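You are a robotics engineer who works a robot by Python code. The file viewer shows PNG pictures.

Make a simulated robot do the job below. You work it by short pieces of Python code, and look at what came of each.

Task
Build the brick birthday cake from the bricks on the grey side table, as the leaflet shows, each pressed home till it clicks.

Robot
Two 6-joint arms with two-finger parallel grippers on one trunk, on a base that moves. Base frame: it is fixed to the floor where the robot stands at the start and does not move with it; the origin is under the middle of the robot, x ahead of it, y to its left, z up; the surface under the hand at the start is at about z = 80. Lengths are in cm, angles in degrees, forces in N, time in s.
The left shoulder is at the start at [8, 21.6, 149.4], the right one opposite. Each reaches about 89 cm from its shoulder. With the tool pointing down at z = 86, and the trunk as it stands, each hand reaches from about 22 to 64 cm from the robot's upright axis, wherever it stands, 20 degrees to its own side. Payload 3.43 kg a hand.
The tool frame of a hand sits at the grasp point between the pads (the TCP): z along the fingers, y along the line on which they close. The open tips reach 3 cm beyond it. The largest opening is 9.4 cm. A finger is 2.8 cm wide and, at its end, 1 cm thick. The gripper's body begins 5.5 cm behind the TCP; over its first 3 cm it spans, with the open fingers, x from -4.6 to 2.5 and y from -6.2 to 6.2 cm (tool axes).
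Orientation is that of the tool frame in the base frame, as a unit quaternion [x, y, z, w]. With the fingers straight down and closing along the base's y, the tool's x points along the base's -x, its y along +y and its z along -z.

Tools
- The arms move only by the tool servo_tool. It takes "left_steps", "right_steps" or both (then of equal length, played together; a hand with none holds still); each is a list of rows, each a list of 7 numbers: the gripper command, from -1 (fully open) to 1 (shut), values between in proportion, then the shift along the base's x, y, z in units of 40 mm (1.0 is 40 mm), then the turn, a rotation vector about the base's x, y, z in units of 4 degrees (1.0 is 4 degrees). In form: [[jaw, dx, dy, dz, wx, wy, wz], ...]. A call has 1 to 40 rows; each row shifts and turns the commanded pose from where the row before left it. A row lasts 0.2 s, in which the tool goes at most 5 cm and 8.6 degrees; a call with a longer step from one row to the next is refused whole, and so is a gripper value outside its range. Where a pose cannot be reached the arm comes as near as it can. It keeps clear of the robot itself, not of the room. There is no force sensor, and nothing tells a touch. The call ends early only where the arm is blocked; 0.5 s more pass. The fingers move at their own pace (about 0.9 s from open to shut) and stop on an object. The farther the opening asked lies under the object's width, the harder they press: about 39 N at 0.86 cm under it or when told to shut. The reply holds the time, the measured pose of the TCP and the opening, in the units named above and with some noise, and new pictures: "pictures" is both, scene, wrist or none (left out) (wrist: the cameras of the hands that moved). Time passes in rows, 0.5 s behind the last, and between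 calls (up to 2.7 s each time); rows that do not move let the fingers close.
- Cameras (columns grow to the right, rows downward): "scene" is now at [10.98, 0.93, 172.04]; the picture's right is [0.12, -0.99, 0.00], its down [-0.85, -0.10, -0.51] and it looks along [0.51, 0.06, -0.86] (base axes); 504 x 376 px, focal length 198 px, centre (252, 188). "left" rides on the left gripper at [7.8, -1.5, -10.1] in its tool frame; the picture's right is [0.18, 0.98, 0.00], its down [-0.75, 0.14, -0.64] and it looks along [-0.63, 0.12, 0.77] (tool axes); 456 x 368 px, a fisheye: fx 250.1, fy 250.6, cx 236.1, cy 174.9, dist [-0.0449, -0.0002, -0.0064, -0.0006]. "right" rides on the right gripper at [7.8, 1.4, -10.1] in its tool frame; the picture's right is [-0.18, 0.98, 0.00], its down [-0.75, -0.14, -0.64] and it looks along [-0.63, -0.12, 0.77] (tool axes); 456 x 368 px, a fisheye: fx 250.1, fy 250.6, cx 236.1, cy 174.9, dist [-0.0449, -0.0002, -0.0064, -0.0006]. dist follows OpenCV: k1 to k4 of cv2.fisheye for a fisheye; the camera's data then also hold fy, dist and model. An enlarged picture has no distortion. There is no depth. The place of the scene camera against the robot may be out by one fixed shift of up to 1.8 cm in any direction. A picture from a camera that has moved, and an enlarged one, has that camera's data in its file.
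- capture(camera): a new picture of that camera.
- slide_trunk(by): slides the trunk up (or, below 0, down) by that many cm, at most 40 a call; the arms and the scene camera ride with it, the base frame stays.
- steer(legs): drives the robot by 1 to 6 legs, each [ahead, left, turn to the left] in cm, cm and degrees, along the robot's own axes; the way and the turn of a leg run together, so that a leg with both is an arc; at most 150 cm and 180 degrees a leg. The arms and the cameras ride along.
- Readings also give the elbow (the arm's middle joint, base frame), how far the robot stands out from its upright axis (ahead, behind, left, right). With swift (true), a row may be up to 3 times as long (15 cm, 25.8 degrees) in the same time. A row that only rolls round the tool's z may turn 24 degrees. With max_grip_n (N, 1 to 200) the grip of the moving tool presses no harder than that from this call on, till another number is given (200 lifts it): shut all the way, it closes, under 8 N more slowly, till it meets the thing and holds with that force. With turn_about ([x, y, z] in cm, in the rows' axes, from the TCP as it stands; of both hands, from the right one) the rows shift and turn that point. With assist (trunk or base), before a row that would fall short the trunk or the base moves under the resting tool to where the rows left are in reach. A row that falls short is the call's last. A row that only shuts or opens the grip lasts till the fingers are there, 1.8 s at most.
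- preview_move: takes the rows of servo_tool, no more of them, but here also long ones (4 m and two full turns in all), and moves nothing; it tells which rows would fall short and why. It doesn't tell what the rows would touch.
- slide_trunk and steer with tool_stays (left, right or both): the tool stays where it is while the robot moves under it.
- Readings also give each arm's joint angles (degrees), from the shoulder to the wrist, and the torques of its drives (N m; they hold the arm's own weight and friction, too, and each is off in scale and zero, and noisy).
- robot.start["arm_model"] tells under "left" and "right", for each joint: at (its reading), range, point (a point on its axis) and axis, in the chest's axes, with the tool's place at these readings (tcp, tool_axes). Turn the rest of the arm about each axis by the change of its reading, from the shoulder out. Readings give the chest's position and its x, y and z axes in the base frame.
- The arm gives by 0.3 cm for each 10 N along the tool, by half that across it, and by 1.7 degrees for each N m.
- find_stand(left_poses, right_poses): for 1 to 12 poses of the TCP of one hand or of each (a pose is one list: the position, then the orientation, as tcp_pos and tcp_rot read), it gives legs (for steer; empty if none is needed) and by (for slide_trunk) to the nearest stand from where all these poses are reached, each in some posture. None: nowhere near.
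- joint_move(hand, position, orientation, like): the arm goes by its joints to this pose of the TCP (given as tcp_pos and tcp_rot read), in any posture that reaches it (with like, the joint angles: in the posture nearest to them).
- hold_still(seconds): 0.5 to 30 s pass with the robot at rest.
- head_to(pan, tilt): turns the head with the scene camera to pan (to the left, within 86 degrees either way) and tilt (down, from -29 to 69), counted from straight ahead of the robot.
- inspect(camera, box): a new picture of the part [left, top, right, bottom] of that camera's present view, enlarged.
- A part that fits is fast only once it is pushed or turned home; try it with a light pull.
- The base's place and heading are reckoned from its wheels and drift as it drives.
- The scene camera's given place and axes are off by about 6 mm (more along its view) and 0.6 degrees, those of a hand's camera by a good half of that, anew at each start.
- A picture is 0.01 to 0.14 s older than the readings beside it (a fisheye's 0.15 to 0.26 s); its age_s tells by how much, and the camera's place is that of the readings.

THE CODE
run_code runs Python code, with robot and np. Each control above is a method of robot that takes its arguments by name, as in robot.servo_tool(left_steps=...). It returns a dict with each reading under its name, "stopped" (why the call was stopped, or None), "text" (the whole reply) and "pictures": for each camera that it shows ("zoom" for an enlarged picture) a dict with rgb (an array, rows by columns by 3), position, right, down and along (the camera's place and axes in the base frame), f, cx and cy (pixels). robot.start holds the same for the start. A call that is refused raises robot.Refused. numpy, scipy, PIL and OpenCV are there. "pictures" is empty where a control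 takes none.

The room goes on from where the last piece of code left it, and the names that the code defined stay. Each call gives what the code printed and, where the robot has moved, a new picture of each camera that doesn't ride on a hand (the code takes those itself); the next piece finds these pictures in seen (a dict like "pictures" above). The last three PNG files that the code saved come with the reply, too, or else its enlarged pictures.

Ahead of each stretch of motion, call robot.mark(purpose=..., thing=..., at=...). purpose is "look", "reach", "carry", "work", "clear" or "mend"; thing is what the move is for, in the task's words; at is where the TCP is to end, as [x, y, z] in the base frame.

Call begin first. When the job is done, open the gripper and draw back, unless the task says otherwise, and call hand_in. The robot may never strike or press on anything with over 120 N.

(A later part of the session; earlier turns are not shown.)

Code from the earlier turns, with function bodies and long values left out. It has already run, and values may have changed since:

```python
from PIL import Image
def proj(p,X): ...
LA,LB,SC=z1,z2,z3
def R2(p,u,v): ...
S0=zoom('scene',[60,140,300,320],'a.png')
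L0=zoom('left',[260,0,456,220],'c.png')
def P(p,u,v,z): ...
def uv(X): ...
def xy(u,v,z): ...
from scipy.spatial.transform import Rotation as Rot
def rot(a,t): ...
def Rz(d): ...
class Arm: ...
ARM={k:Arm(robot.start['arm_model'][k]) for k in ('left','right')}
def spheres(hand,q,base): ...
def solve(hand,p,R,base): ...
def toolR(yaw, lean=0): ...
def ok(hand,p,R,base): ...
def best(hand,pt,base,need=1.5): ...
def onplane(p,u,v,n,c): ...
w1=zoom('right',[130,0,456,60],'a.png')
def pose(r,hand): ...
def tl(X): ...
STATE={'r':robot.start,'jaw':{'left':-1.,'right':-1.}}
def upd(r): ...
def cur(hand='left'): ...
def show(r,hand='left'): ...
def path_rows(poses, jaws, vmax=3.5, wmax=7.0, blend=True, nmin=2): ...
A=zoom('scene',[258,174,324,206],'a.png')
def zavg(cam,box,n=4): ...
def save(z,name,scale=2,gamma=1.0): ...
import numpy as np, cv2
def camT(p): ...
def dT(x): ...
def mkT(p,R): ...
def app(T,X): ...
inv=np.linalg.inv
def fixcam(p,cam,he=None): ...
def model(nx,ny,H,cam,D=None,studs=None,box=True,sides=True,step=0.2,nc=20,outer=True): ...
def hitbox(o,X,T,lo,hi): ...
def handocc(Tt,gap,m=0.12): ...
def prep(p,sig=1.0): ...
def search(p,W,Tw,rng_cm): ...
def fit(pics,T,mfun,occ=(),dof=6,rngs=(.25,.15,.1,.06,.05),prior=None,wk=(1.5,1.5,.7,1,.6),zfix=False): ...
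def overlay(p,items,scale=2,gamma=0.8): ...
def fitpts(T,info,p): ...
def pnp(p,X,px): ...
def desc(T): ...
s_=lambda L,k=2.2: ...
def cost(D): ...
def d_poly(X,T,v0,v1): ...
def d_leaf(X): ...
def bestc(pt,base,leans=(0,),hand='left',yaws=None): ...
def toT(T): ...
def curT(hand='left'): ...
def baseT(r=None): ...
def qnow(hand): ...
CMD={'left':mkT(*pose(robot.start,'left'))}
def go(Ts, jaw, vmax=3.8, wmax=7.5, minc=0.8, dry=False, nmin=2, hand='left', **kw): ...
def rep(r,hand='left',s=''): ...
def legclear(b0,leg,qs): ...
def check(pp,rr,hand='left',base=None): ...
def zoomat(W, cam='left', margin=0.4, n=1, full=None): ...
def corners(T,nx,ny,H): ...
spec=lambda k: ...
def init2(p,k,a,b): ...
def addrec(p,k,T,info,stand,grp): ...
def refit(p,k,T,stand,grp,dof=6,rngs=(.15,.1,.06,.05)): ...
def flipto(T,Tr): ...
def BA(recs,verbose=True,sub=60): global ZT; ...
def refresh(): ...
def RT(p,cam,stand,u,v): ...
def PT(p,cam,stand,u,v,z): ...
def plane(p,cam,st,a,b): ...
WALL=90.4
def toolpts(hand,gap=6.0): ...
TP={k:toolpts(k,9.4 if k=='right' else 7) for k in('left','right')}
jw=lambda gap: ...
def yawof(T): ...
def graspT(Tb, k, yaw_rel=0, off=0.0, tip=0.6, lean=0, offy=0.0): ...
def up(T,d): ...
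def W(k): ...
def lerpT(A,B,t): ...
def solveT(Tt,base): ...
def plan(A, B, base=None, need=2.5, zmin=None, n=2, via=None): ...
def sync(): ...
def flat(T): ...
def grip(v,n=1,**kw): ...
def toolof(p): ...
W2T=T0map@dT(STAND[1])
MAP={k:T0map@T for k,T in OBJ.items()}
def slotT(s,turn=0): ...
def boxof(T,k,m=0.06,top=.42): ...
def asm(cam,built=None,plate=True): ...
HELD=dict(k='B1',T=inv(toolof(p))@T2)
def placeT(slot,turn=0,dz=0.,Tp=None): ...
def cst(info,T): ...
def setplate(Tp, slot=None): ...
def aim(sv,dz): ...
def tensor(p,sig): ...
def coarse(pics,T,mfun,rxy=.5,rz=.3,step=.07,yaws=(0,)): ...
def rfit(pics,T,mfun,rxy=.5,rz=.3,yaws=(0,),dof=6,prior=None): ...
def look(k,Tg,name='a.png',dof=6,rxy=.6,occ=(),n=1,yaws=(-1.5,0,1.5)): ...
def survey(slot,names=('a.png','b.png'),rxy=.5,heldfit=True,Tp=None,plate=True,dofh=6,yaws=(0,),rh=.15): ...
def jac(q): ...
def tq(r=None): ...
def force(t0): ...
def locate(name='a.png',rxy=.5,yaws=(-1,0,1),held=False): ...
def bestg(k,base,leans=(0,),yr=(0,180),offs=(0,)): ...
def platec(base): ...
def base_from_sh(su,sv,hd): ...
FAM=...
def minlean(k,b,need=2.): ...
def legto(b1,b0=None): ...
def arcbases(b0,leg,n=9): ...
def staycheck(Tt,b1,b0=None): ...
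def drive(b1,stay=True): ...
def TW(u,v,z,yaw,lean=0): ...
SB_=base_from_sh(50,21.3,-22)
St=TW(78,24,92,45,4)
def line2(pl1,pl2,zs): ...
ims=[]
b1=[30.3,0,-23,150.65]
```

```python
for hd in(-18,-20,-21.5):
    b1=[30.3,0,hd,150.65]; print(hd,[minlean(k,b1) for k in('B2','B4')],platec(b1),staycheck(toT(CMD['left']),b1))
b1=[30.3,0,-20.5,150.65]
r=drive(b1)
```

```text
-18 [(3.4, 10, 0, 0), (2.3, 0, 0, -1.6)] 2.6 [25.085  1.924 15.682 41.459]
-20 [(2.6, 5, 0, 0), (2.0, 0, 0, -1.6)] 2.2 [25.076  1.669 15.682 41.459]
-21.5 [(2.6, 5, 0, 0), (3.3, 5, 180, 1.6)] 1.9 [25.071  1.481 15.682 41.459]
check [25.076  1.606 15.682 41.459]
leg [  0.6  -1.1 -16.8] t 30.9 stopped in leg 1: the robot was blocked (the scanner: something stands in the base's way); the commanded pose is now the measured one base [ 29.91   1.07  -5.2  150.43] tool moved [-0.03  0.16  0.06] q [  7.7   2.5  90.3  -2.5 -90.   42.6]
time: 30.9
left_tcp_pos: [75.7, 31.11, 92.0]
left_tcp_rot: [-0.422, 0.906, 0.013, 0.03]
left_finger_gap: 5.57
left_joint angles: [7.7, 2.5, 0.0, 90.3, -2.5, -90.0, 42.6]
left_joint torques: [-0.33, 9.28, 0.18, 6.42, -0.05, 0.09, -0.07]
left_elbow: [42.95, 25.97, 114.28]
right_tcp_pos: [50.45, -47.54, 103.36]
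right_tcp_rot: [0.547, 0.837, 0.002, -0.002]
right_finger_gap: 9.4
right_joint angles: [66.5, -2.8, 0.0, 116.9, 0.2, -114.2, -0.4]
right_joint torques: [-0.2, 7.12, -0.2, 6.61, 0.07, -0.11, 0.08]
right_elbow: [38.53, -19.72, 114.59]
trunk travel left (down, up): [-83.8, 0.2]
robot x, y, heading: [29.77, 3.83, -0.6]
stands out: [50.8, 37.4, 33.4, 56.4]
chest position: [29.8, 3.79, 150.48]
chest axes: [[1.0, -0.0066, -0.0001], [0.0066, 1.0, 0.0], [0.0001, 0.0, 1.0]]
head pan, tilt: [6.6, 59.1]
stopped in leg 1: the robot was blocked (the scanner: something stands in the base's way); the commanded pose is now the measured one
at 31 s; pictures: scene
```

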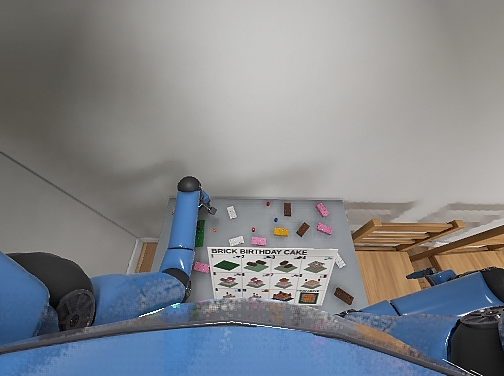

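```python
def scenefit(keys,name=None,rxy=.9,box=None):
    full=robot.capture(camera='scene')['pictures']['scene']; res={}; ims=[]
    for k in keys:
        Tg=W(k); p=zoomat(corners(Tg,*spec(k)),cam='scene',margin=12,full=full)
        T=coarse([p],Tg,lambda c:model(*spec(k),c),rxy=rxy,rz=.01,step=.1); T,info=fit([p],T,lambda c:model(*spec(k),c),dof=-3 if spec(k)[0]>1 else 2,rngs=(.12,.1))
        res[k]=T; print(k,'shift',(T[:3,3]-Tg[:3,3]).round(2),'dyaw %.2f med %.3f'%(yawof(T)-yawof(Tg),info['med']))
    return res
def relocalize(keys,rxy=.9):
    global W2T
    res=scenefit(keys,rxy=rxy); Aa=np.array([res[k][:2,3] for k in keys]); Bb=np.array([MAP[k][:2,3] for k in keys]); a=Aa-Aa.mean(0); b=Bb-Bb.mean(0)
    th=np.degrees(np.arctan2((a[:,0]*b[:,1]-a[:,1]*b[:,0]).sum(),(a*b).sum())); R=Rz(th); t=Bb.mean(0)-R[:2,:2]@Aa.mean(0)
    W2T=mkT([t[0],t[1],W2T[2,3]],R); print('resid',np.abs(Aa@R[:2,:2].T+t-Bb).max().round(2),'base',np.round(baseT(),2))
relocalize(['WB','PH','B2','B4','PA','OH'])
full=fixcam(robot.capture(camera='scene')['pictures']['scene'],'scene')
p=fixcam(zavg('scene',[195,225,355,325],1),'scene')
Image.fromarray(overlay(p,[(app(inv(W2T),np.array([[58.22,15.93,106.3],[58.23,-26.19,106.2],[42.9,15.8,80.1],[42.9,-26.2,80.1]])),(255,0,0))],2)).save('a.png')
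def solveH(hand,Tt,base):
    q,jm,c=solve(hand,Tt[:3,3],Tt[:3,:3],base); return (q,jm,c) if q is not None else (None,-99,-99)
TP['right']=toolpts('right',7)
def bestg(k,base,leans=(0,),yr=(0,180),offs=(0,),hand='left',Tb=None):
    b=(-99,)
    for L in leans:
        for y in yr:
            for o in offs:
                G=graspT(MAP[k] if Tb is None else Tb,k,y,o,.5,L); c=99
                for T in (G,up(G,3.0)):
                    q,jm,cc=solveH(hand,T,base); c=min(c,cc if jm>2 else -99)
                if c>b[0]+.3: b=(round(float(c),1),L,y,o)
    return b
def minlean(k,b,need=2.,hand='left',fam=None,Tb=None):
    fam=fam or FAM[k]
    for L in range(0,41,5):
        o=bestg(k,b,leans=(L,-L) if L else (0,),yr=fam[0],offs=fam[1],hand=hand,Tb=Tb)
        if o[0]>=need: return o
US=(22,24,26,28,30,32,34,36,38)
print(US)
for k in FAM:
    o=[]
    for hand in('left','right'):
        if hand=='right' and MAP[k][1,3]>12: continue
        fam=FAM[k] if hand=='left' or spec(k)[0]==1 else ((0,90,180,270),(0,))
        row=[minlean(k,[u,0,0,150.65],hand=hand,fam=fam) for u in US]; o.append(''.join('%8s'%('.' if x is None else '%d/%d'%(x[1],x[2])) for x in row))
    print('%3s'%k,' |R'.join(o))
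```

```text
WB shift [-0.    0.09 -0.  ] dyaw 0.14 med 0.018
PH shift [0.03 0.07 0.  ] dyaw 0.09 med 0.018
B2 shift [ 0.08  0.11 -0.  ] dyaw 0.25 med 0.024
B4 shift [ 0.1   0.07 -0.  ] dyaw 0.21 med 0.015
PA shift [0.12 0.11 0.  ] dyaw 0.06 med 0.016
OH shift [ 0.06  0.07 -0.  ] dyaw 0.15 med 0.018
resid 0.01 base [ 29.85   1.1   -5.36 150.44]
(22, 24, 26, 28, 30, 32, 34, 36, 38)
 B2        .       .       .       .       .       .       .    25/0    15/0 |R       .    10/0     5/0       .       .       .       .       .       .
 B4        .       .       .       .       .       .       .     5/0     5/0 |R  15/180  20/180  25/180       .  35/270  35/180  35/180       .       .
 B3        .       .       .       .       .       .       .       .       . |R     0/0     0/0     0/0     0/0     0/0     0/0     0/0     0/0     0/0
 WB        .    10/0     0/0    -5/0    -5/0       .       .       .       . |R       .       .       .       .       .    15/0    10/0     5/0    0/90
 WL      0/0     0/0     0/0     0/0     0/0     0/0     0/0     0/0     0/0
 WH     35/0    35/0    35/0    35/0    35/0    35/0    35/0    35/0    35/0 |R       .       .       .       .       .  20/270       .  25/270  25/270
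 WR        .       .       .       .       .       .       .       .       . |R     0/0     0/0     0/0     0/0     0/0     5/0     5/0     5/0    10/0
 PH        .       .       .       .       .  30/270       .  35/270  35/270 |R       .       .       .       .       .       .  40/270  40/270  40/270
 PL      0/0     0/0     0/0     0/0     0/0     0/0     0/0     0/0     0/0
 PA        .       .       .       .       .       .       .       .       . |R    25/0    15/0    10/0       .       .       .       .       .       .
 PB        .       .       .       .       .       .       .       .       . |R  -10/90  -10/90  -15/90  -20/90  -20/90  -25/90  -25/90  -25/90       .
 OL   20/270  15/270  10/270   5/270     0/0     0/0     0/0     0/0     0/0
 OH        .       .       .       .   5/270   5/270  10/270  10/270  15/270 |R       .       .       .  25/270  -30/90  -30/90       .       .       .
 rH        .  15/225  20/225  15/180   -20/0   -20/0  20/180   -25/0   -25/0 |R       .  15/135  -10/45  15/180  -15/45  -20/45  -20/45  -20/45  -20/45
 rB        .       .       .       .       .       .       .       .       . |R       .       .       .       .       .       .       .       .       .
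 bH        .       .       .    10/0     5/0     0/0     0/0     0/0     0/0 |R    5/90   5/135    -5/0   -10/0   -10/0  -15/45  -15/45  40/270  40/270
 bL     20/0    10/0    10/0    10/0    10/0    10/0    10/0    10/0    10/0
 fH   10/270  10/270  10/270  10/270  10/270  10/315  10/315  10/315  10/315
 fL      0/0     0/0     0/0     0/0     0/0     0/0     0/0     0/0     0/0
at 31 s; pictures: a.png
```

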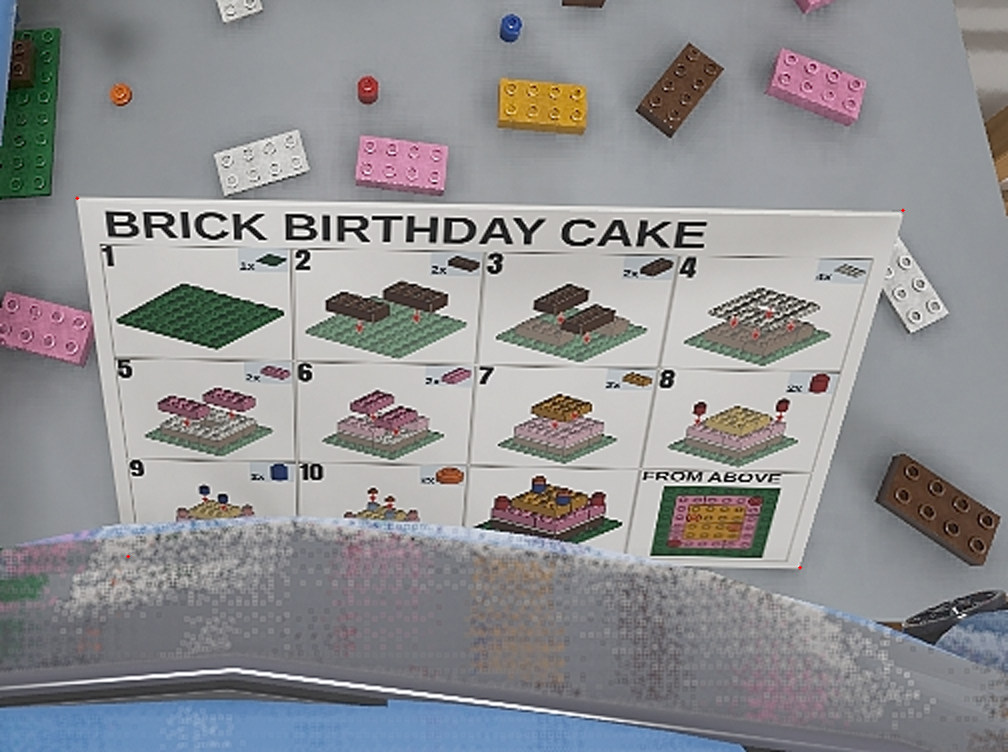

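```python
ZS=(150.6,147,144,141,138,135,132,129,126,123)
for bu in (29.85,34):
    print('u',bu,ZS); print('plate',[platec([bu,1.1,-5.36,z_]) for z_ in ZS])
    for k in ('B2','B4','B3','WB','WR','WH','PH','PA','PB','OH','rH','rB','bH','fH'):
        fam=FAM[k] if k not in('PA','PB') else ((0,90,180,270),(0,))
        row=[minlean(k,[bu,1.1,-5.36,z_],fam=fam,need=1.8) for z_ in ZS]; print('%3s'%k,''.join('%12s'%('.' if x is None else '%d/%d(%.0f)'%(x[1],x[2],x[0])) for x in row))
```

```text
u 29.85 (150.6, 147, 144, 141, 138, 135, 132, 129, 126, 123)
plate [4.9, 4.7, 4.6, 4.4, 4.2, -99.0, -99.0, -99.0, -99.0, -99.0]
 B2            .           .     10/0(3)      5/0(2)           .           .           .           .           .           .
 B4            .           .           .           .           .           .           .           .           .           .
 B3            .           .    -15/0(3)      0/0(2)      0/0(5)      0/0(5)      0/0(5)      0/0(5)      0/0(5)      0/0(4)
 WB            .           .           .           .           .           .           .           .           .           .
 WR            .           .           .           .           .           .           .           .     20/0(2)     25/0(2)
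 WH      35/0(2)     35/0(2)     35/0(2)     35/0(2)     35/0(2)     35/0(2)     35/0(2)     35/0(2)     35/0(2)     35/0(2)
 PH    30/270(2)           .           .           .           .           .           .           .           .           .
 PA            .           .           .           .           .           .           .           .           .           .
 PB            .           .           .           .           .           .           .           .           .           .
 OH     5/270(2)   15/270(2)           .           .           .           .           .           .           .           .
 rH     -20/0(3)   30/135(3)   35/135(2)           .           .           .           .           .           .           .
 rB      20/0(2)           .           .           .           .           .           .           .           .           .
 bH      5/45(4)     -5/0(3)    -10/0(2)  -15/315(2)           .           .           .           .           .           .
 fH    10/315(3)   10/315(3)   10/315(2)   10/315(2)   10/315(2)   10/315(2)     15/0(2)     15/0(2)     20/0(2)     25/0(2)
u 34 (150.6, 147, 144, 141, 138, 135, 132, 129, 126, 123)
plate [4.5, 4.4, 4.1, 3.9, 3.7, -99.0, -99.0, -99.0, -99.0, -99.0]
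 B2      25/0(2)     10/0(3)      0/0(2)           .           .           .           .           .           .           .
 B4       5/0(3)      5/0(2)      0/0(2)    5/180(2)   10/180(2)           .           .           .           .           .
 B3            .           .    -15/0(3)      0/0(2)      0/0(5)      0/0(5)      0/0(5)      0/0(4)      0/0(3)      5/0(3)
 WB            .           .           .           .           .           .           .           .           .           .
 WR            .           .           .           .           .           .           .     20/0(2)     25/0(2)     30/0(3)
 WH      35/0(2)     35/0(2)     35/0(2)     35/0(2)     35/0(2)     35/0(2)     35/0(2)     35/0(2)     35/0(2)     40/0(2)
 PH    35/270(3)           .           .           .           .           .           .           .           .           .
 PA            .           .           .           .           .           .           .           .           .           .
 PB            .           .           .           .           .           .           .           .           .           .
 OH    10/270(2)   20/270(3)   -30/90(2)           .           .           .           .           .           .           .
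 rH     -25/0(3)  -35/315(3)           .           .           .           .           .           .           .           .
 rB            .           .           .           .           .           .           .           .           .           .
 bH       0/0(3)  -10/315(4)  -15/315(3)           .           .           .           .           .           .           .
 fH    10/315(2)   10/315(2)   10/315(2)   10/315(2)   10/315(2)     15/0(2)     15/0(2)     15/0(2)     20/0(2)           .
at 31 s; pictures: none, as the robot has not moved
```

```python
def pathclear(A,wp,base):
    rows,pp,rr=path_rows([(T[:3,3],T[:3,:3]) for T in [A]+wp],[0]*(len(wp)+1)); c=check(pp,rr,base=base); return len(rows),c[:,0].min().round(1),c[:,1].min().round(1)
for b1 in ([35,.4,-2.5,144],[35,.4,-2.5,145.5],[34,.5,-3,143.5]):
    print(b1,staycheck(toT(CMD['left']),b1,baseT()[:3]+[b1[3]]),platec(b1))
    for k,L,o in (('B2',0,0),('B2',5,0),('B4',0,1.6),('B4',0,-1.6),('B4',5,1.6),('B4',5,-1.6)):
        G=graspT(W(k),k,0,o,.6,L); s=[solveT(toT(T),b1) for T in(G,up(G,3))]
        print('  ',k,L,o,[(None if a[0] is None else round(a[0][2]),round(a[2],1)) for a in s], pathclear(CMD['left'],plan(CMD['left'],up(G,3),b1,n=3),b1) if o>=0 else '')
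```

```text
[35, 0.4, -2.5, 144] [12.703  1.882  7.597 41.117] 4.0
   B2 0 0 [(27, np.float64(1.8)), (42, np.float64(1.8))] (20, np.float64(-1.9), np.float64(-1.7))
   B2 5 0 [(39, np.float64(2.6)), (50, np.float64(2.6))] (20, np.float64(-9.0), np.float64(-1.6))
   B4 0 1.6 [(29, np.float64(2.6)), (43, np.float64(1.8))] (23, np.float64(5.7), np.float64(1.8))
   B4 0 -1.6 [(47, np.float64(-1.5)), (56, np.float64(-1.3))] 
   B4 5 1.6 [(42, np.float64(-0.3)), (52, np.float64(-0.3))] (23, np.float64(5.6), np.float64(-0.3))
   B4 5 -1.6 [(55, np.float64(-3.2)), (63, np.float64(-2.7))] 
[35, 0.4, -2.5, 145.5] [15.398  2.112  8.347 41.117] 4.1
   B2 0 0 [(None, 3.0), (36, np.float64(1.8))] (16, np.float64(3.5), np.float64(-0.5))
   B2 5 0 [(31, np.float64(2.6)), (45, np.float64(2.6))] (17, np.float64(4.1), np.float64(-0.8))
   B4 0 1.6 [(None, 3.0), (37, np.float64(3.2))] (21, np.float64(5.8), np.float64(2.2))
   B4 0 -1.6 [(42, np.float64(-0.1)), (52, np.float64(-0.1))] 
   B4 5 1.6 [(35, np.float64(1.3)), (48, np.float64(0.9))] (21, np.float64(5.8), np.float64(0.9))
   B4 5 -1.6 [(51, np.float64(-2.0)), (59, np.float64(-1.6))] 
[34, 0.5, -3, 143.5] [11.874  1.861  8.41  41.189] 4.1
   B2 0 0 [(24, np.float64(1.8)), (41, np.float64(1.8))] (21, np.float64(-8.7), np.float64(-1.7))
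   B2 5 0 [(38, np.float64(2.6)), (49, np.float64(2.6))] (21, np.float64(-6.1), np.float64(-1.7))
   B4 0 1.6 [(28, np.float64(2.5)), (42, np.float64(1.6))] (24, np.float64(5.7), np.float64(1.6))
   B4 0 -1.6 [(47, np.float64(-1.7)), (56, np.float64(-1.5))] 
   B4 5 1.6 [(42, np.float64(-0.5)), (52, np.float64(-0.5))] (22, np.float64(5.6), np.float64(-0.5))
   B4 5 -1.6 [(55, np.float64(-3.5)), (63, np.float64(-3.0))]
at 31 s; pictures: none, as the robot has not moved
```

```python
ZMAX=150.65
def trunkfor(Tt,b,elbow=24,hand='left'):
    # highest trunk at which the pose is reached with the elbow bent at least this much
    B=Rz(b[2]); w=B.T@(Tt[:3,3]-20.5*Tt[:3,2]-[b[0],b[1],0])-ARM[hand].sh; r_=np.hypot(*w[:2])
    pts=ARM[hand].fk(np.array([0,45,elbow,0,-50,0.]))[2]; d=np.linalg.norm(pts[4]-pts[1])
    if r_>d-1: return None
    return min(ZMAX,w[2]+np.sqrt(d*d-r_*r_))
def bestg2(k,b,L,yr,offs,hand,Tb=None,lift=2.5):
    best=(-99,)
    for l in({L,-L}):
        for y in yr:
            for o in offs:
                G=graspT(MAP[k] if Tb is None else Tb,k,y,o,.5,l); tz=trunkfor(G,b,hand=hand)
                if tz is None: continue
                c=99
                for T,z_ in((G,tz),(up(G,lift),min(ZMAX,tz+lift))):
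                    q,jm,cc=solveH(hand,T,list(b[:3])+[z_]); c=min(c,cc if jm>2 else -99)
                if c>best[0]+.3: best=(round(float(c),1),l,y,o,round(float(tz),1))
    return best
def minlean2(k,b,need=1.7,hand='left',fam=None,Tb=None):
    fam=fam or FAM[k]
    for L in range(0,41,5):
        o=bestg2(k,b,L,fam[0],fam[1],hand,Tb)
        if o[0]>=need: return o
for b in ([29.85,1.1,-5.36],[27.5,1.1,-5.36],[25.5,1.2,-5.36]):
    print(b)
    for k in FAM:
        print('  ',k,minlean2(k,b),'| R',minlean2(k,b,hand='right',fam=FAM[k] if spec(k)[0]==1 else ((0,90,180,270),(0,))) if MAP[k][1,3]<12 else '')
```

```text
[29.85, 1.1, -5.36]
   B2 (1.8, 0, 0, 0, 139.6) | R (1.8, 0, 0, 0, 150.7)
   B4 (2.1, 0, 0, -1.6, 145.2) | R (3.4, -30, 0, 0, 150.0)
   B3 (5.0, 0, 0, -1.6, 138.2) | R (3.5, 0, 0, 0, 150.7)
   WB None | R (2.8, 0, 90, 0, 140.9)
   WL (11.7, 0, 0, 1.6, 150.7) | R 
   WH (2.1, 35, 0, -1.6, 150.7) | R (2.4, -15, 90, 0, 150.1)
   WR (1.8, -15, 180, 1.6, 129.9) | R (2.4, 0, 0, 0, 150.7)
   PH (2.3, -30, 90, 0, 150.7) | R (2.2, -30, 90, 0, 150.2)
   PL (2.5, 0, 0, 0, 150.7) | R 
   PA None | R (1.8, 10, 0, 0, 150.7)
   PB (1.8, 20, 0, -1.6, 136.4) | R (3.5, -20, 90, 0, 150.7)
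   OL (2.0, 0, 0, 0, 150.7) | R 
   OH (2.2, -5, 90, 0, 150.7) | R (2.5, 25, 270, 0, 150.7)
   rH (2.8, -20, 0, 0, 150.7) | R (1.7, -10, 45, 0, 150.7)
   rB (1.9, 20, 0, 0, 150.7) | R None
   bH (4.5, 0, 0, 0, 150.0) | R (3.0, -10, 0, 0, 150.7)
   bL (2.4, 10, 0, 0, 150.7) | R 
   fH (2.6, 10, 315, 0, 150.7) | R 
   fL (13.3, 0, 0, 0, 150.7) | R 
[27.5, 1.1, -5.36]
   B2 (1.8, 0, 0, 0, 136.5) | R (1.8, 0, 0, 0, 149.2)
   B4 None | R (3.0, 25, 180, 0, 150.1)
   B3 (5.0, 0, 0, -1.6, 137.7) | R (3.5, 0, 0, 0, 150.7)
   WB (2.2, -5, 0, -1.6, 150.7) | R (2.8, 0, 90, 0, 137.8)
   WL (12.3, 0, 0, 1.6, 150.7) | R 
   WH (2.1, 35, 0, -1.6, 150.7) | R (1.8, -15, 90, 0, 148.1)
   WR (2.0, -15, 180, 1.6, 128.5) | R (2.7, 0, 0, 0, 150.7)
   PH (3.4, -30, 90, 0, 149.0) | R (1.9, 25, 270, 0, 150.5)
   PL (2.5, 0, 0, 0, 150.7) | R 
   PA None | R (2.0, 10, 0, 0, 150.7)
   PB None | R (2.7, -15, 90, 0, 150.7)
   OL (2.0, 0, 0, 0, 150.7) | R 
   OH (3.3, -5, 90, 0, 150.0) | R (1.9, 20, 270, 0, 150.7)
   rH (1.9, -15, 0, 0, 150.7) | R (3.0, -10, 45, 0, 150.2)
   rB (1.9, 20, 0, 0, 149.3) | R (1.9, 20, 0, 0, 150.7)
   bH (4.3, 0, 0, 0, 148.0) | R (2.4, -5, 0, 0, 150.7)
   bL (2.4, 10, 0, 0, 150.7) | R 
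   fH (2.7, 10, 315, 0, 150.7) | R 
   fL (14.5, 0, 0, 0, 150.7) | R 
[25.5, 1.2, -5.36]
   B2 (1.8, 0, 0, 0, 133.3) | R (1.8, 0, 0, 0, 146.9)
   B4 None | R (2.6, 20, 180, 0, 150.3)
   B3 (5.0, 0, 0, -1.6, 137.0) | R (3.5, 0, 0, 0, 150.7)
   WB (2.6, -5, 0, -1.6, 150.7) | R (1.7, -5, 270, 0, 135.7)
   WL (12.4, 0, 0, 1.6, 150.7) | R 
   WH (2.1, 35, 0, -1.6, 150.7) | R None
   WR (2.2, -15, 180, 1.6, 126.9) | R (2.9, 0, 0, 0, 150.7)
   PH (2.8, 25, 270, 0, 149.7) | R (2.3, 25, 270, 0, 148.7)
   PL (2.5, 0, 0, 0, 150.7) | R 
   PA None | R (2.0, 10, 0, 0, 149.2)
   PB None | R (2.3, -10, 90, 0, 150.7)
   OL (2.0, 0, 0, 0, 149.8) | R 
   OH (2.2, 0, 0, 0, 150.0) | R (3.5, 20, 270, 0, 149.5)
   rH (3.0, -15, 0, 0, 150.7) | R (2.0, -5, 0, 0, 150.7)
   rB (1.9, 20, 0, 0, 147.3) | R (1.9, 20, 0, 0, 149.1)
   bH (3.4, 0, 0, 0, 146.0) | R (2.0, 0, 0, 0, 150.7)
   bL (2.4, 10, 0, 0, 150.7) | R 
   fH (2.6, 10, 270, 0, 150.7) | R 
   fL (15.4, 0, 0, 0, 150.7) | R
at 31 s; pictures: none, as the robot has not moved
```

```python
def trunk(by):
    z0=STATE['r']['chest position'][2]; r=upd(robot.slide_trunk(by=float(by))); 
    for hd_ in CMD: CMD[hd_]=up(CMD[hd_],by)
    rep(r,s='trunk %.1f'%by); print('   travel left',r['trunk travel left (down, up)']); return r
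b=baseT(); G=graspT(W('B2'),'B2',0,-.4,.6); tz=trunkfor(toT(G),b,elbow=26); print(b,tz)
drop=b[3]-tz; Hv=up(G,3); Hi=up(Hv,drop)
print([solveT(toT(T),b[:3]+[z_]) for T,z_ in((G,tz),(Hv,tz),(Hi,b[3]))])
wp=plan(CMD['left'],Hi,n=3,zmin=88); 
for T in wp: print(toT(T)[:3,3],toT(T)[:3,2])
rows=go(wp,jw(5.6),dry=True); print(robot.preview_move(left_steps=rows)['text'])
```

```text
[np.float64(29.849771791663574), np.float64(1.0952422653206413), np.float64(-5.360400899591551), np.float64(150.44051249766565)] 139.93005969086497
[(array([-35.418,  45.659,  26.   ,   0.01 , -71.675,  38.249]), np.float64(8.00000026641851), np.float64(2.16439164985936)), (array([-35.418,  41.104,  40.473,   0.009, -81.593,  38.251]), np.float64(22.47304292392827), np.float64(2.164475470257179)), (array([-35.418,  41.104,  40.473,   0.009, -81.593,  38.251]), np.float64(22.47304292392827), np.float64(2.164475470257179))]
[80.619 15.332 94.888] [-0.012 -0.008 -1.   ]
[81.661  4.988 95.646] [-0.012 -0.008 -1.   ]
[82.472 -5.375 96.221] [-0.004 -0.006 -1.   ]
[ 83.34  -15.738  96.796] [ 0.  0. -1.]
rows 12 jointmargin [23. 20. 18. 18. 18. 19. 20. 21. 23. 26. 29. 22.] clear [3.4 2.6 2.5 2.5 2.7 2.6 2.5 2.5 2.5 2.5 2.5 2.2]
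every row is in reach
at 31 s; pictures: scene
```

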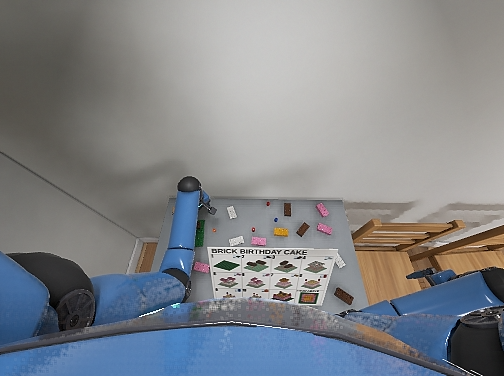

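```python
robot.mark(purpose='reach',thing='brown brick',at=list(G[:3,3]))
r=go(wp,jw(5.6)); r=trunk(-drop)
T,info,p=look('B2',W('B2')); print('rel to tool',desc(inv(toolof(p))@T)); print('track',toolof(p)[:3,3]-CMD['left'][:3,3])
save(robot.capture(camera='left')['pictures']['left'],'b.png')
```

```text
rows 12 minclear 2.2 t 33.7  tcp [84.67 -8.32 96.77] err [ 0.12  0.01 -0.07] [-0.12  0.46  0.18] gap 5.57 q [-35.2  41.8  38.8   0.4 -80.9  38.2] chest z 150.48
trunk -10.5 t 35.5  tcp [84.65 -8.31 86.36] err [0.1  0.02 0.03] [-0.24  0.45  0.29] gap 5.57 q [-35.2  41.6  39.2   0.4 -81.   38.2] chest z 140.26
   travel left [-73.3, 10.7]
B2 pos [84.834 -8.483 81.717] yaw 2.92 up [-0.06 -0.44] | shift [-0.12 -0.17  0.07] med 0.006 inl 0.94 n 422
rel to tool pos [-0.31   0.037  4.639] yaw 179.84 up [ 0.5  -0.65]
track [ 0.009 -0.182  0.033]
at 35 s; pictures: scene, a.png, b.png
```

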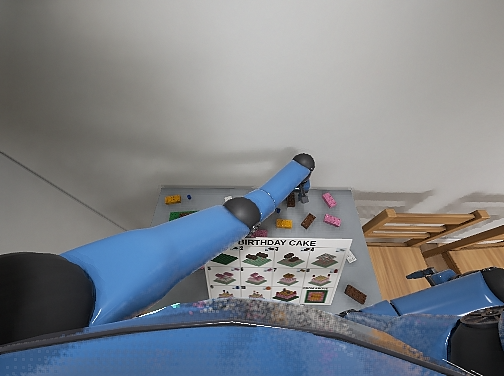

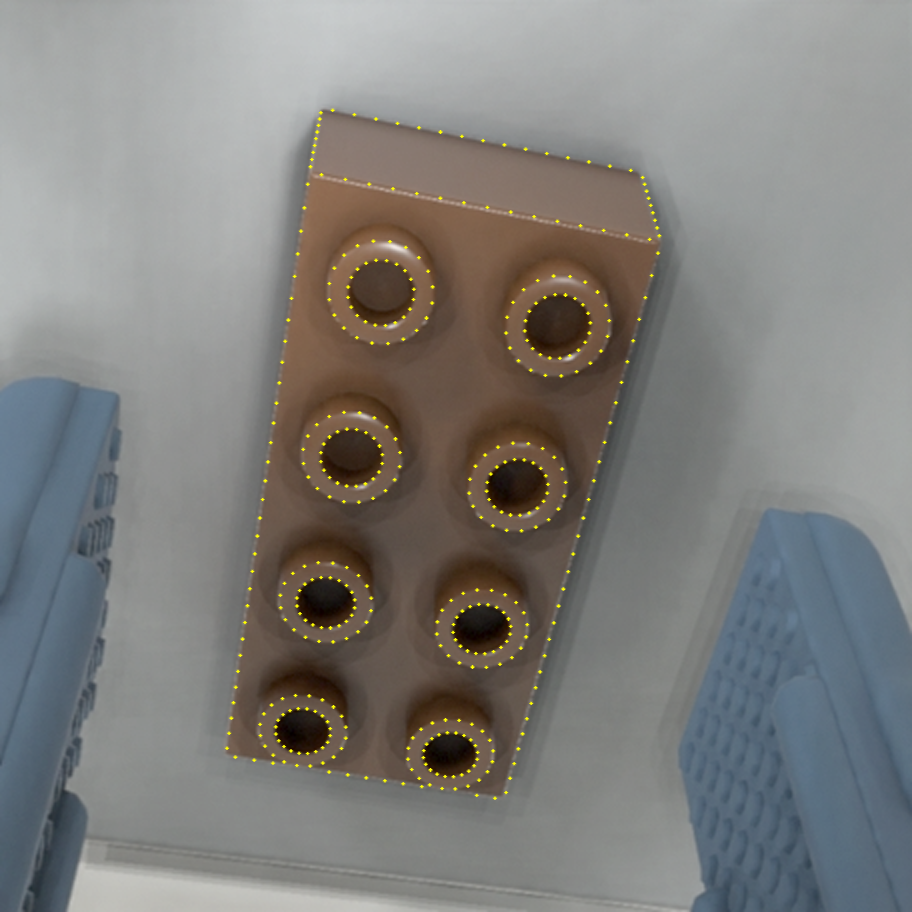

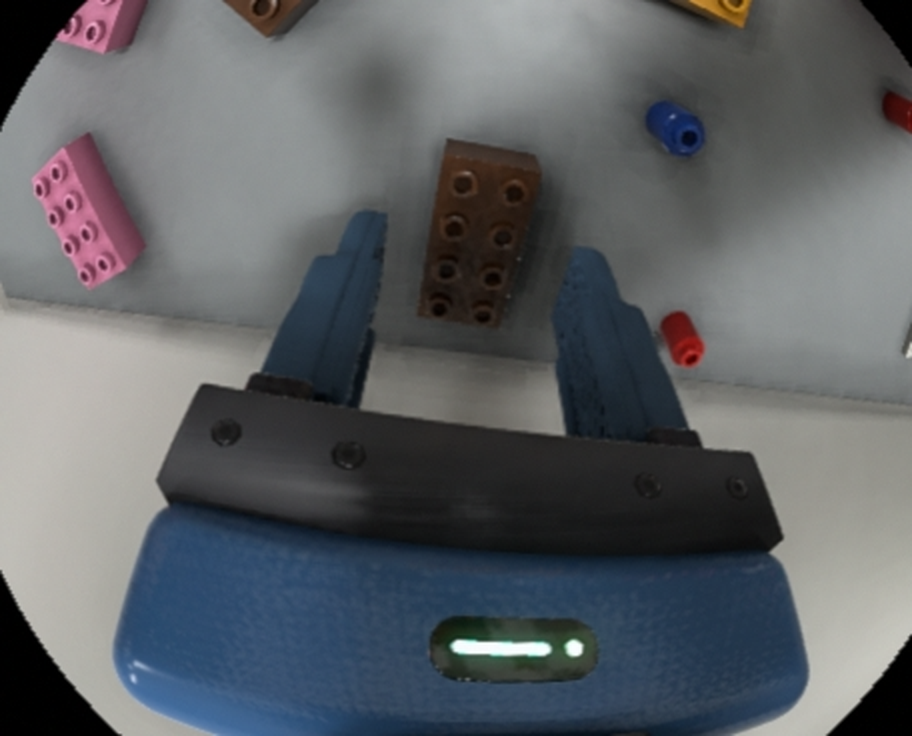

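```python
def rebase(p,T,w=.5):
    # take the picture's frame as the truth, levelled by the part that lies flat; returns the part's pose in it
    Tt=toolof(p); F=lerpT(T,flat(T),w); D=flat(T)@inv(F); CMD['left']=D@Tt; return flat(T)
Tb=rebase(p,T); G=graspT(Tb,'B2',0,-.4,.62)
r=go([G],jw(4.8),vmax=1.6); r=grip(1.0)
def holdfit(k,Tb,name='a.png',dof=6):
    T2,info,p=look(k,Tb,name=name,rxy=.35,yaws=(0,),dof=dof); HELD.update(k=k,T=inv(toolof(p))@T2); print('in tool',desc(HELD['T']),'gap',STATE['r']['left_finger_gap']); return T2
T2=holdfit('B2',Tb)
robot.mark(purpose='carry',thing='brown brick',at=list(placeT('brown_near')[:3,3]))
r=trunk(10.4)
for turn in(0,180):
    Pl=placeT('brown_near',turn,dz=1.2); print(turn,toT(Pl)[:3,3],yawof(toT(Pl))+180,solveT(toT(Pl),baseT()))
```

```text
rows 3 minclear 2.2 t 36.5  tcp [84.59 -8.47 83.24] err [ 0.16  0.03 -0.18] [ 0.46 -0.22 -0.29] gap 4.77 q [-35.6  46.3  24.3  -0.5 -70.6  38.9] chest z 140.22
grip t 37.4  tcp [84.58 -8.49 83.24] err [ 0.15  0.01 -0.18] [ 0.46 -0.22 -0.29] gap 3.07 q [-35.6  46.7  23.4  -0.6 -70.2  38.9] chest z 140.22
B2 pos [85.051 -8.49  81.676] yaw 2.76 up [-0.01  0.12] | shift [ 0.22 -0.01 -0.04] med 0.005 inl 0.94 n 361
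in tool pos [-0.425  0.014  1.535] yaw 179.97 up [-0.19  0.59] gap 3.07
trunk 10.4 t 39.3  tcp [84.59 -8.38 93.58] err [ 0.16  0.12 -0.24] [ 0.35 -0.22 -0.29] gap 3.07 q [-35.6  46.2  24.5  -0.5 -70.7  38.9] chest z 150.49
   travel left [-83.7, 0.3]
0 [67.857 31.706 84.966] 94.65856444438451 (array([ 24.779,  -7.267,  88.308,  -0.334, -81.606,  75.289]), np.float64(33.39434119005689), np.float64(7.277240797019693))
180 [67.729 32.559 84.966] 274.6586909763464 (array([  26.88 ,   -7.563,   88.594,    0.368,  -80.569, -106.92 ]), np.float64(34.43147624250355), np.float64(7.779627208436428))
at 39 s; pictures: scene, a.png
```

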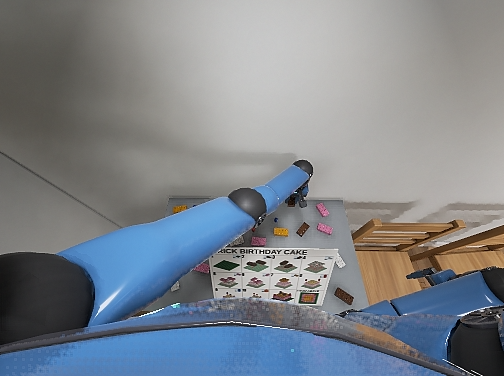

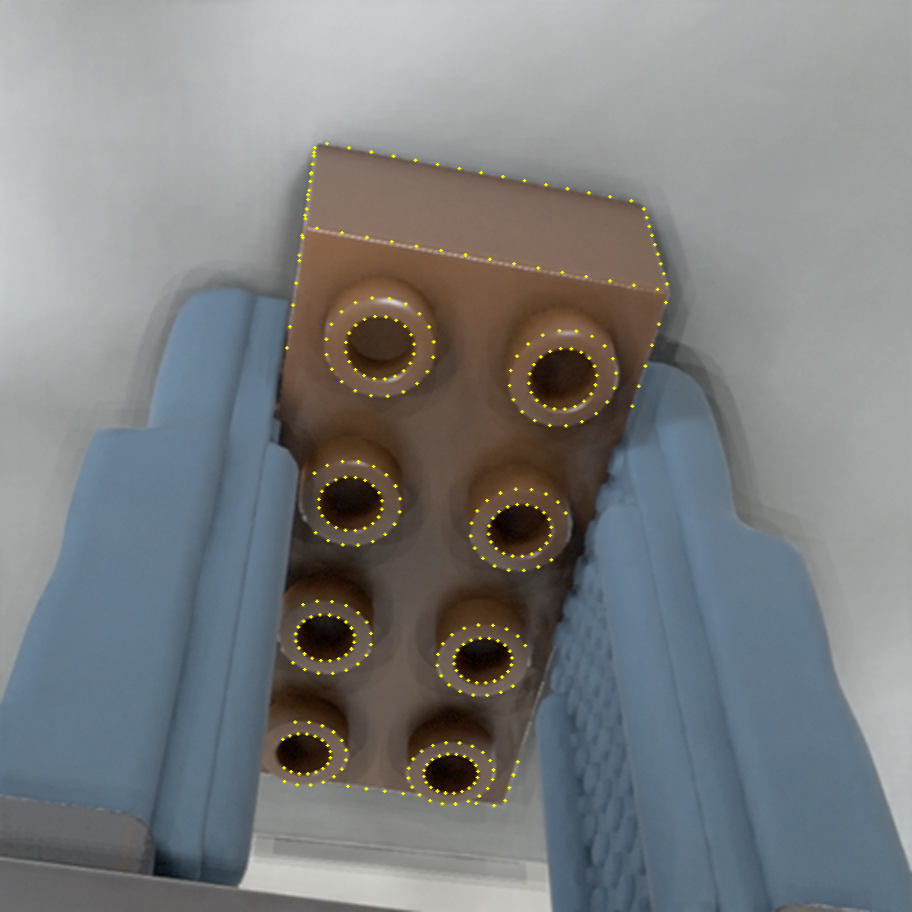

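```python
Pl=placeT('brown_near',0,dz=1.0); wp=plan(CMD['left'],up(Pl,3.2),n=3,zmin=89)
def go2(wp,last,jaw,**kw):
    # a fast way through wp, then a slow last stretch, in one call
    hand='left'; j0=STATE['jaw'][hand]; Ts=[CMD[hand]]+list(wp)+[last]
    jaws=[j0]+[jaw]*(len(Ts)-1)
    rows,pp,rr=path_rows([(T[:3,3],T[:3,:3]) for T in Ts],jaws,3.8,7.5); c=check(pp,rr)
    if c[:,0].min()<.3 or c[:,1].min()<kw.pop('minc',1.2): print(c.T); raise RuntimeError('path not safe')
    l=np.array(rows.pop()); rows+=[[jaw]+[float(x) for x in l[1:]*f] for f in(.65,.27,.08)]
    r=upd(robot.servo_tool(left_steps=rows,**kw)); CMD[hand]=last.copy(); STATE['jaw'][hand]=jaw; rep(r,hand,'rows %d minclear %.1f'%(len(rows),c[:,1].min())); return r
r=go2(wp,Pl,1.0)
sv=survey('brown_near',rxy=.6)
```

```text
rows 18 minclear 2.4 t 43.1  tcp [65.08 37.65 84.57] err [ 0.07  0.06 -0.24] [0.23 0.62 0.01] gap 3.07 q [ 24.4  -6.6  87.   -0.8 -81.3  75.7] chest z 150.63
held in tool pos [-0.428  0.014  1.535] yaw -179.94 up [-0.09  0.71] med 0.005 inl 0.98
plate pos [68.333 36.802 80.299] yaw 9.77 up [ 0.15 -0.08] shift [ 0.01 -0.16 -0.05] med 0.010 inl 0.84 n 1504
HELD vs slot pos [ 0.024 -0.137  0.919] yaw -0.19 up [-0.31 -0.23] | track [ 0.16 -0.13 -0.13]
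at 43 s; pictures: scene, a.png, b.png
```

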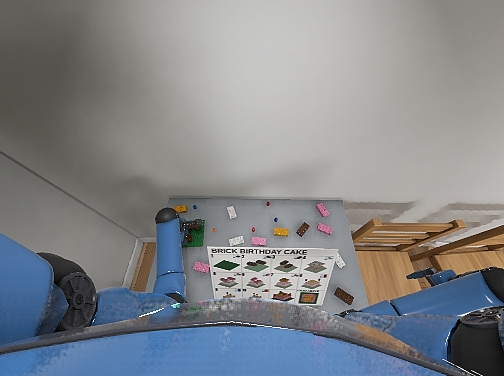

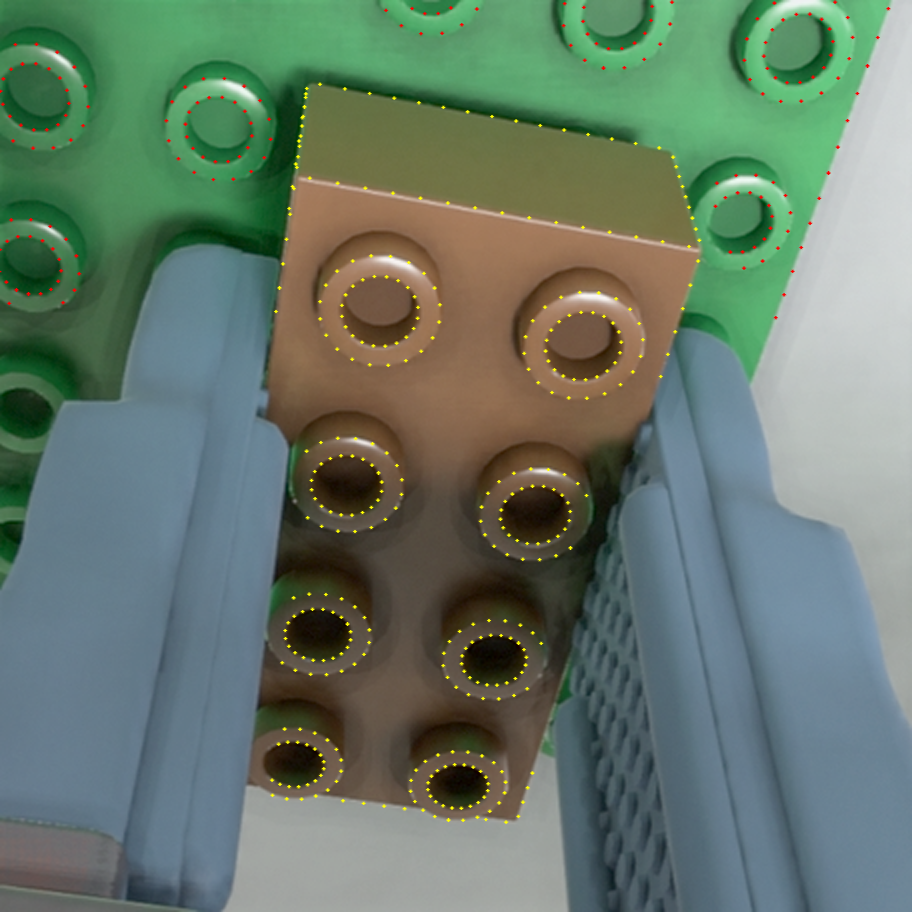

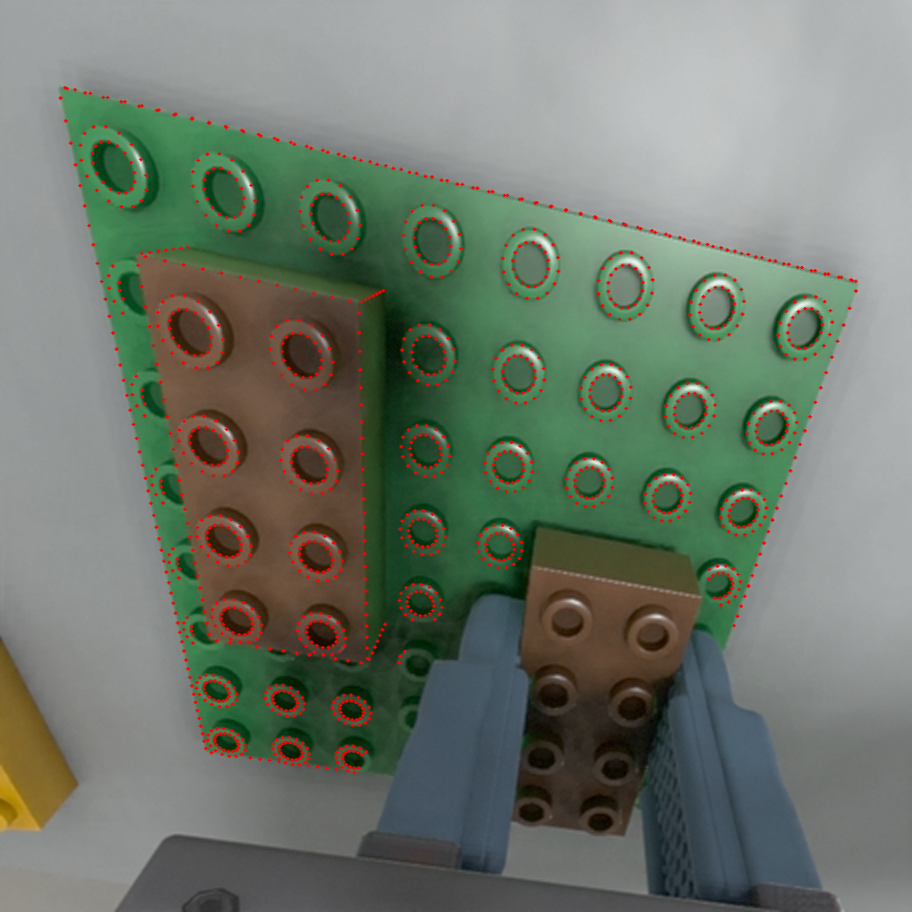

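```python
def aim(sv,dz,g=.7):
    S=sv['S']; Th=sv['Th']; goal=S@mkT([0,0,dz],np.eye(3))
    dr=Rot.from_matrix(goal[:3,:3]@Th[:3,:3].T).as_rotvec()*[g,g,1]
    H=spec(HELD['k'])[2]; b0=app(Th,np.array([[0,0,-H]]))[0]; b1=app(goal,np.array([[0,0,-H]]))[0]
    R=Rot.from_rotvec(dr).as_matrix(); tcp=sv['Tt'][:3,3]; d=b1+R@(tcp-b0)-tcp
    C=CMD['left']; return mkT(C[:3,3]+d,R@C[:3,:3])
def lower(slot,dz=.48,**kw):
    global sv
    r=go([aim(sv,dz)],STATE['jaw']['left'],vmax=.8); sv=survey(slot,names=('a.png',),rxy=.35,**kw); assert sv['ok']; setplate(sv['Tp'],slot)
setplate(sv['Tp'],'brown_near'); lower('brown_near'); TQ0=tq(); print(TQ0)
```

```text
rows 2 minclear 7.3 t 43.9  tcp [65.22 37.73 84.31] err [ 0.35  0.19 -0.06] [ 0.35  0.57 -0.33] gap 3.07 q [ 24.6  -6.5  86.2  -0.6 -80.5  75.4] chest z 150.63
held in tool pos [-0.432  0.016  1.541] yaw -179.95 up [-0.04  0.74] med 0.004 inl 0.99
plate pos [68.249 37.017 80.337] yaw 9.72 up [ 0.16 -0.06] shift [-0.09  0.22  0.03] med 0.010 inl 0.83 n 1487
HELD vs slot pos [ 0.054 -0.139  0.433] yaw -0.19 up [-0.27 -0.03] | track [ 0.2   0.16 -0.13]
[ 0.57  3.93  6.05 -0.02 -0.08 -0.08]
at 44 s; pictures: scene, a.png
```

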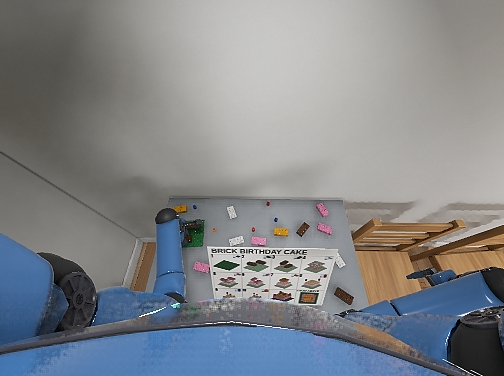

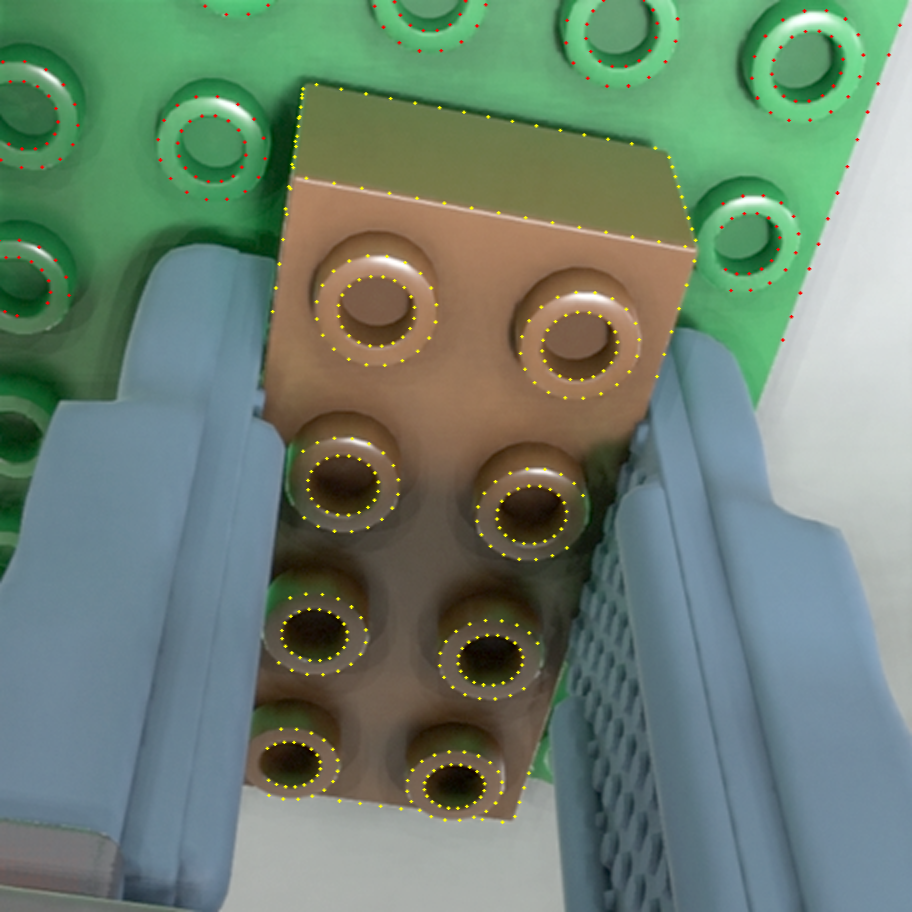

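```python
lower('brown_near',dz=.46); TQ0=tq(); print(TQ0)
```

```text
rows 2 minclear 7.3 t 44.5  tcp [65.   37.58 84.3 ] err [ 0.26  0.11 -0.1 ] [0.47 0.37 0.04] gap 3.07 q [ 24.8  -6.7  86.5  -0.4 -80.4  75.7] chest z 150.63
held in tool pos [-0.43   0.014  1.537] yaw -179.96 up [-0.06  0.72] med 0.005 inl 0.98
plate pos [68.107 37.077 80.385] yaw 9.90 up [ 0.14 -0.06] shift [-0.15  0.06  0.04] med 0.010 inl 0.83 n 1484
HELD vs slot pos [ 0.057 -0.115  0.437] yaw 0.16 up [-0.12  0.06] | track [ 0.16  0.28 -0.11]
[ 0.44  4.22  5.22 -0.26 -0.11  0.09]
at 45 s; pictures: scene, a.png
```

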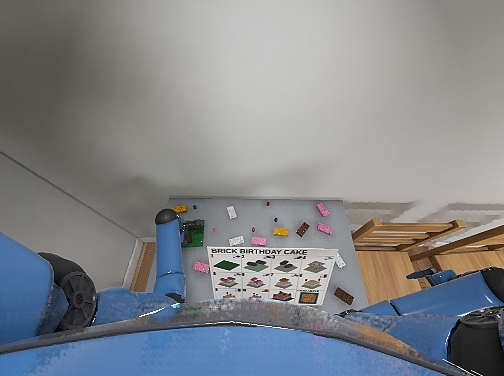

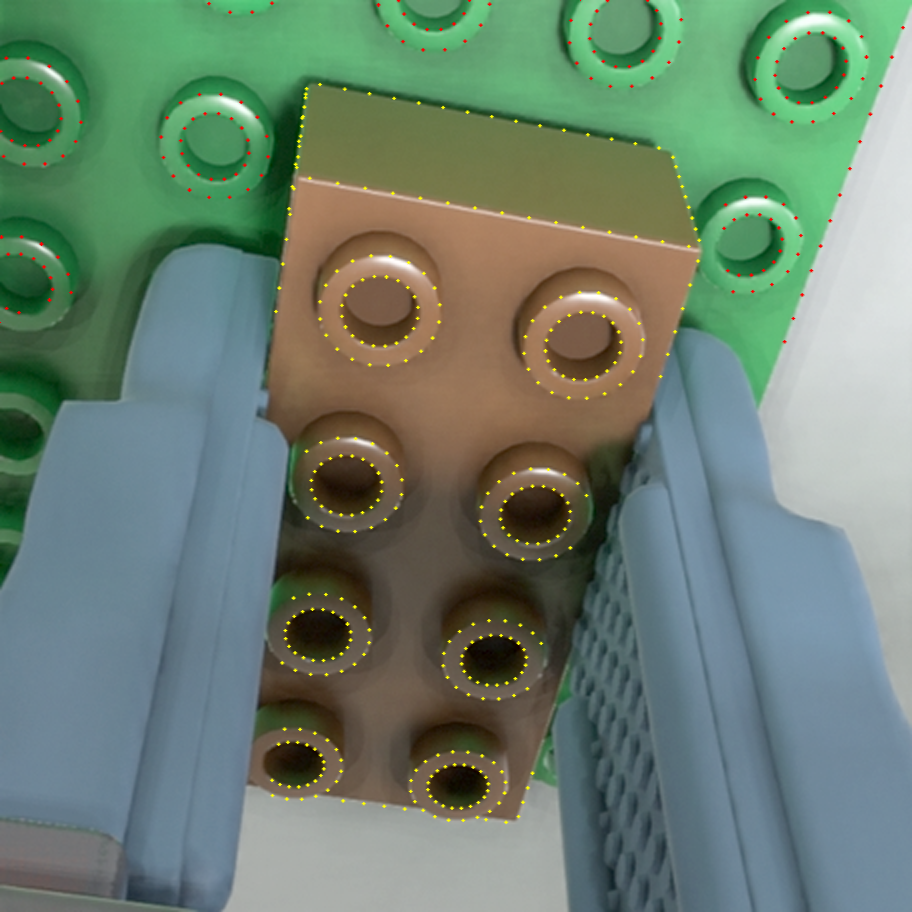

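```python
lower('brown_near',dz=.72); TQ0=tq(); print(TQ0)
```

```text
rows 2 minclear 7.3 t 45.2  tcp [64.68 37.6  84.5 ] err [ 0.04  0.21 -0.18] [ 0.15  0.39 -0.21] gap 3.07 q [ 25.1  -7.1  87.2  -0.1 -80.9  74.8] chest z 150.63
held in tool pos [-0.432  0.014  1.539] yaw -179.94 up [-0.04  0.73] med 0.004 inl 0.99
plate pos [67.967 36.926 80.6  ] yaw 9.48 up [0.05 0.31] shift [-0.14 -0.15  0.21] med 0.011 inl 0.83 n 1487
HELD vs slot pos [0.025 0.031 0.474] yaw -0.03 up [-0.11  0.05] | track [-0.02  0.2  -0.15]
[ 0.    5.51  6.15 -0.02 -0.03 -0.05]
at 45 s; pictures: scene, a.png
```

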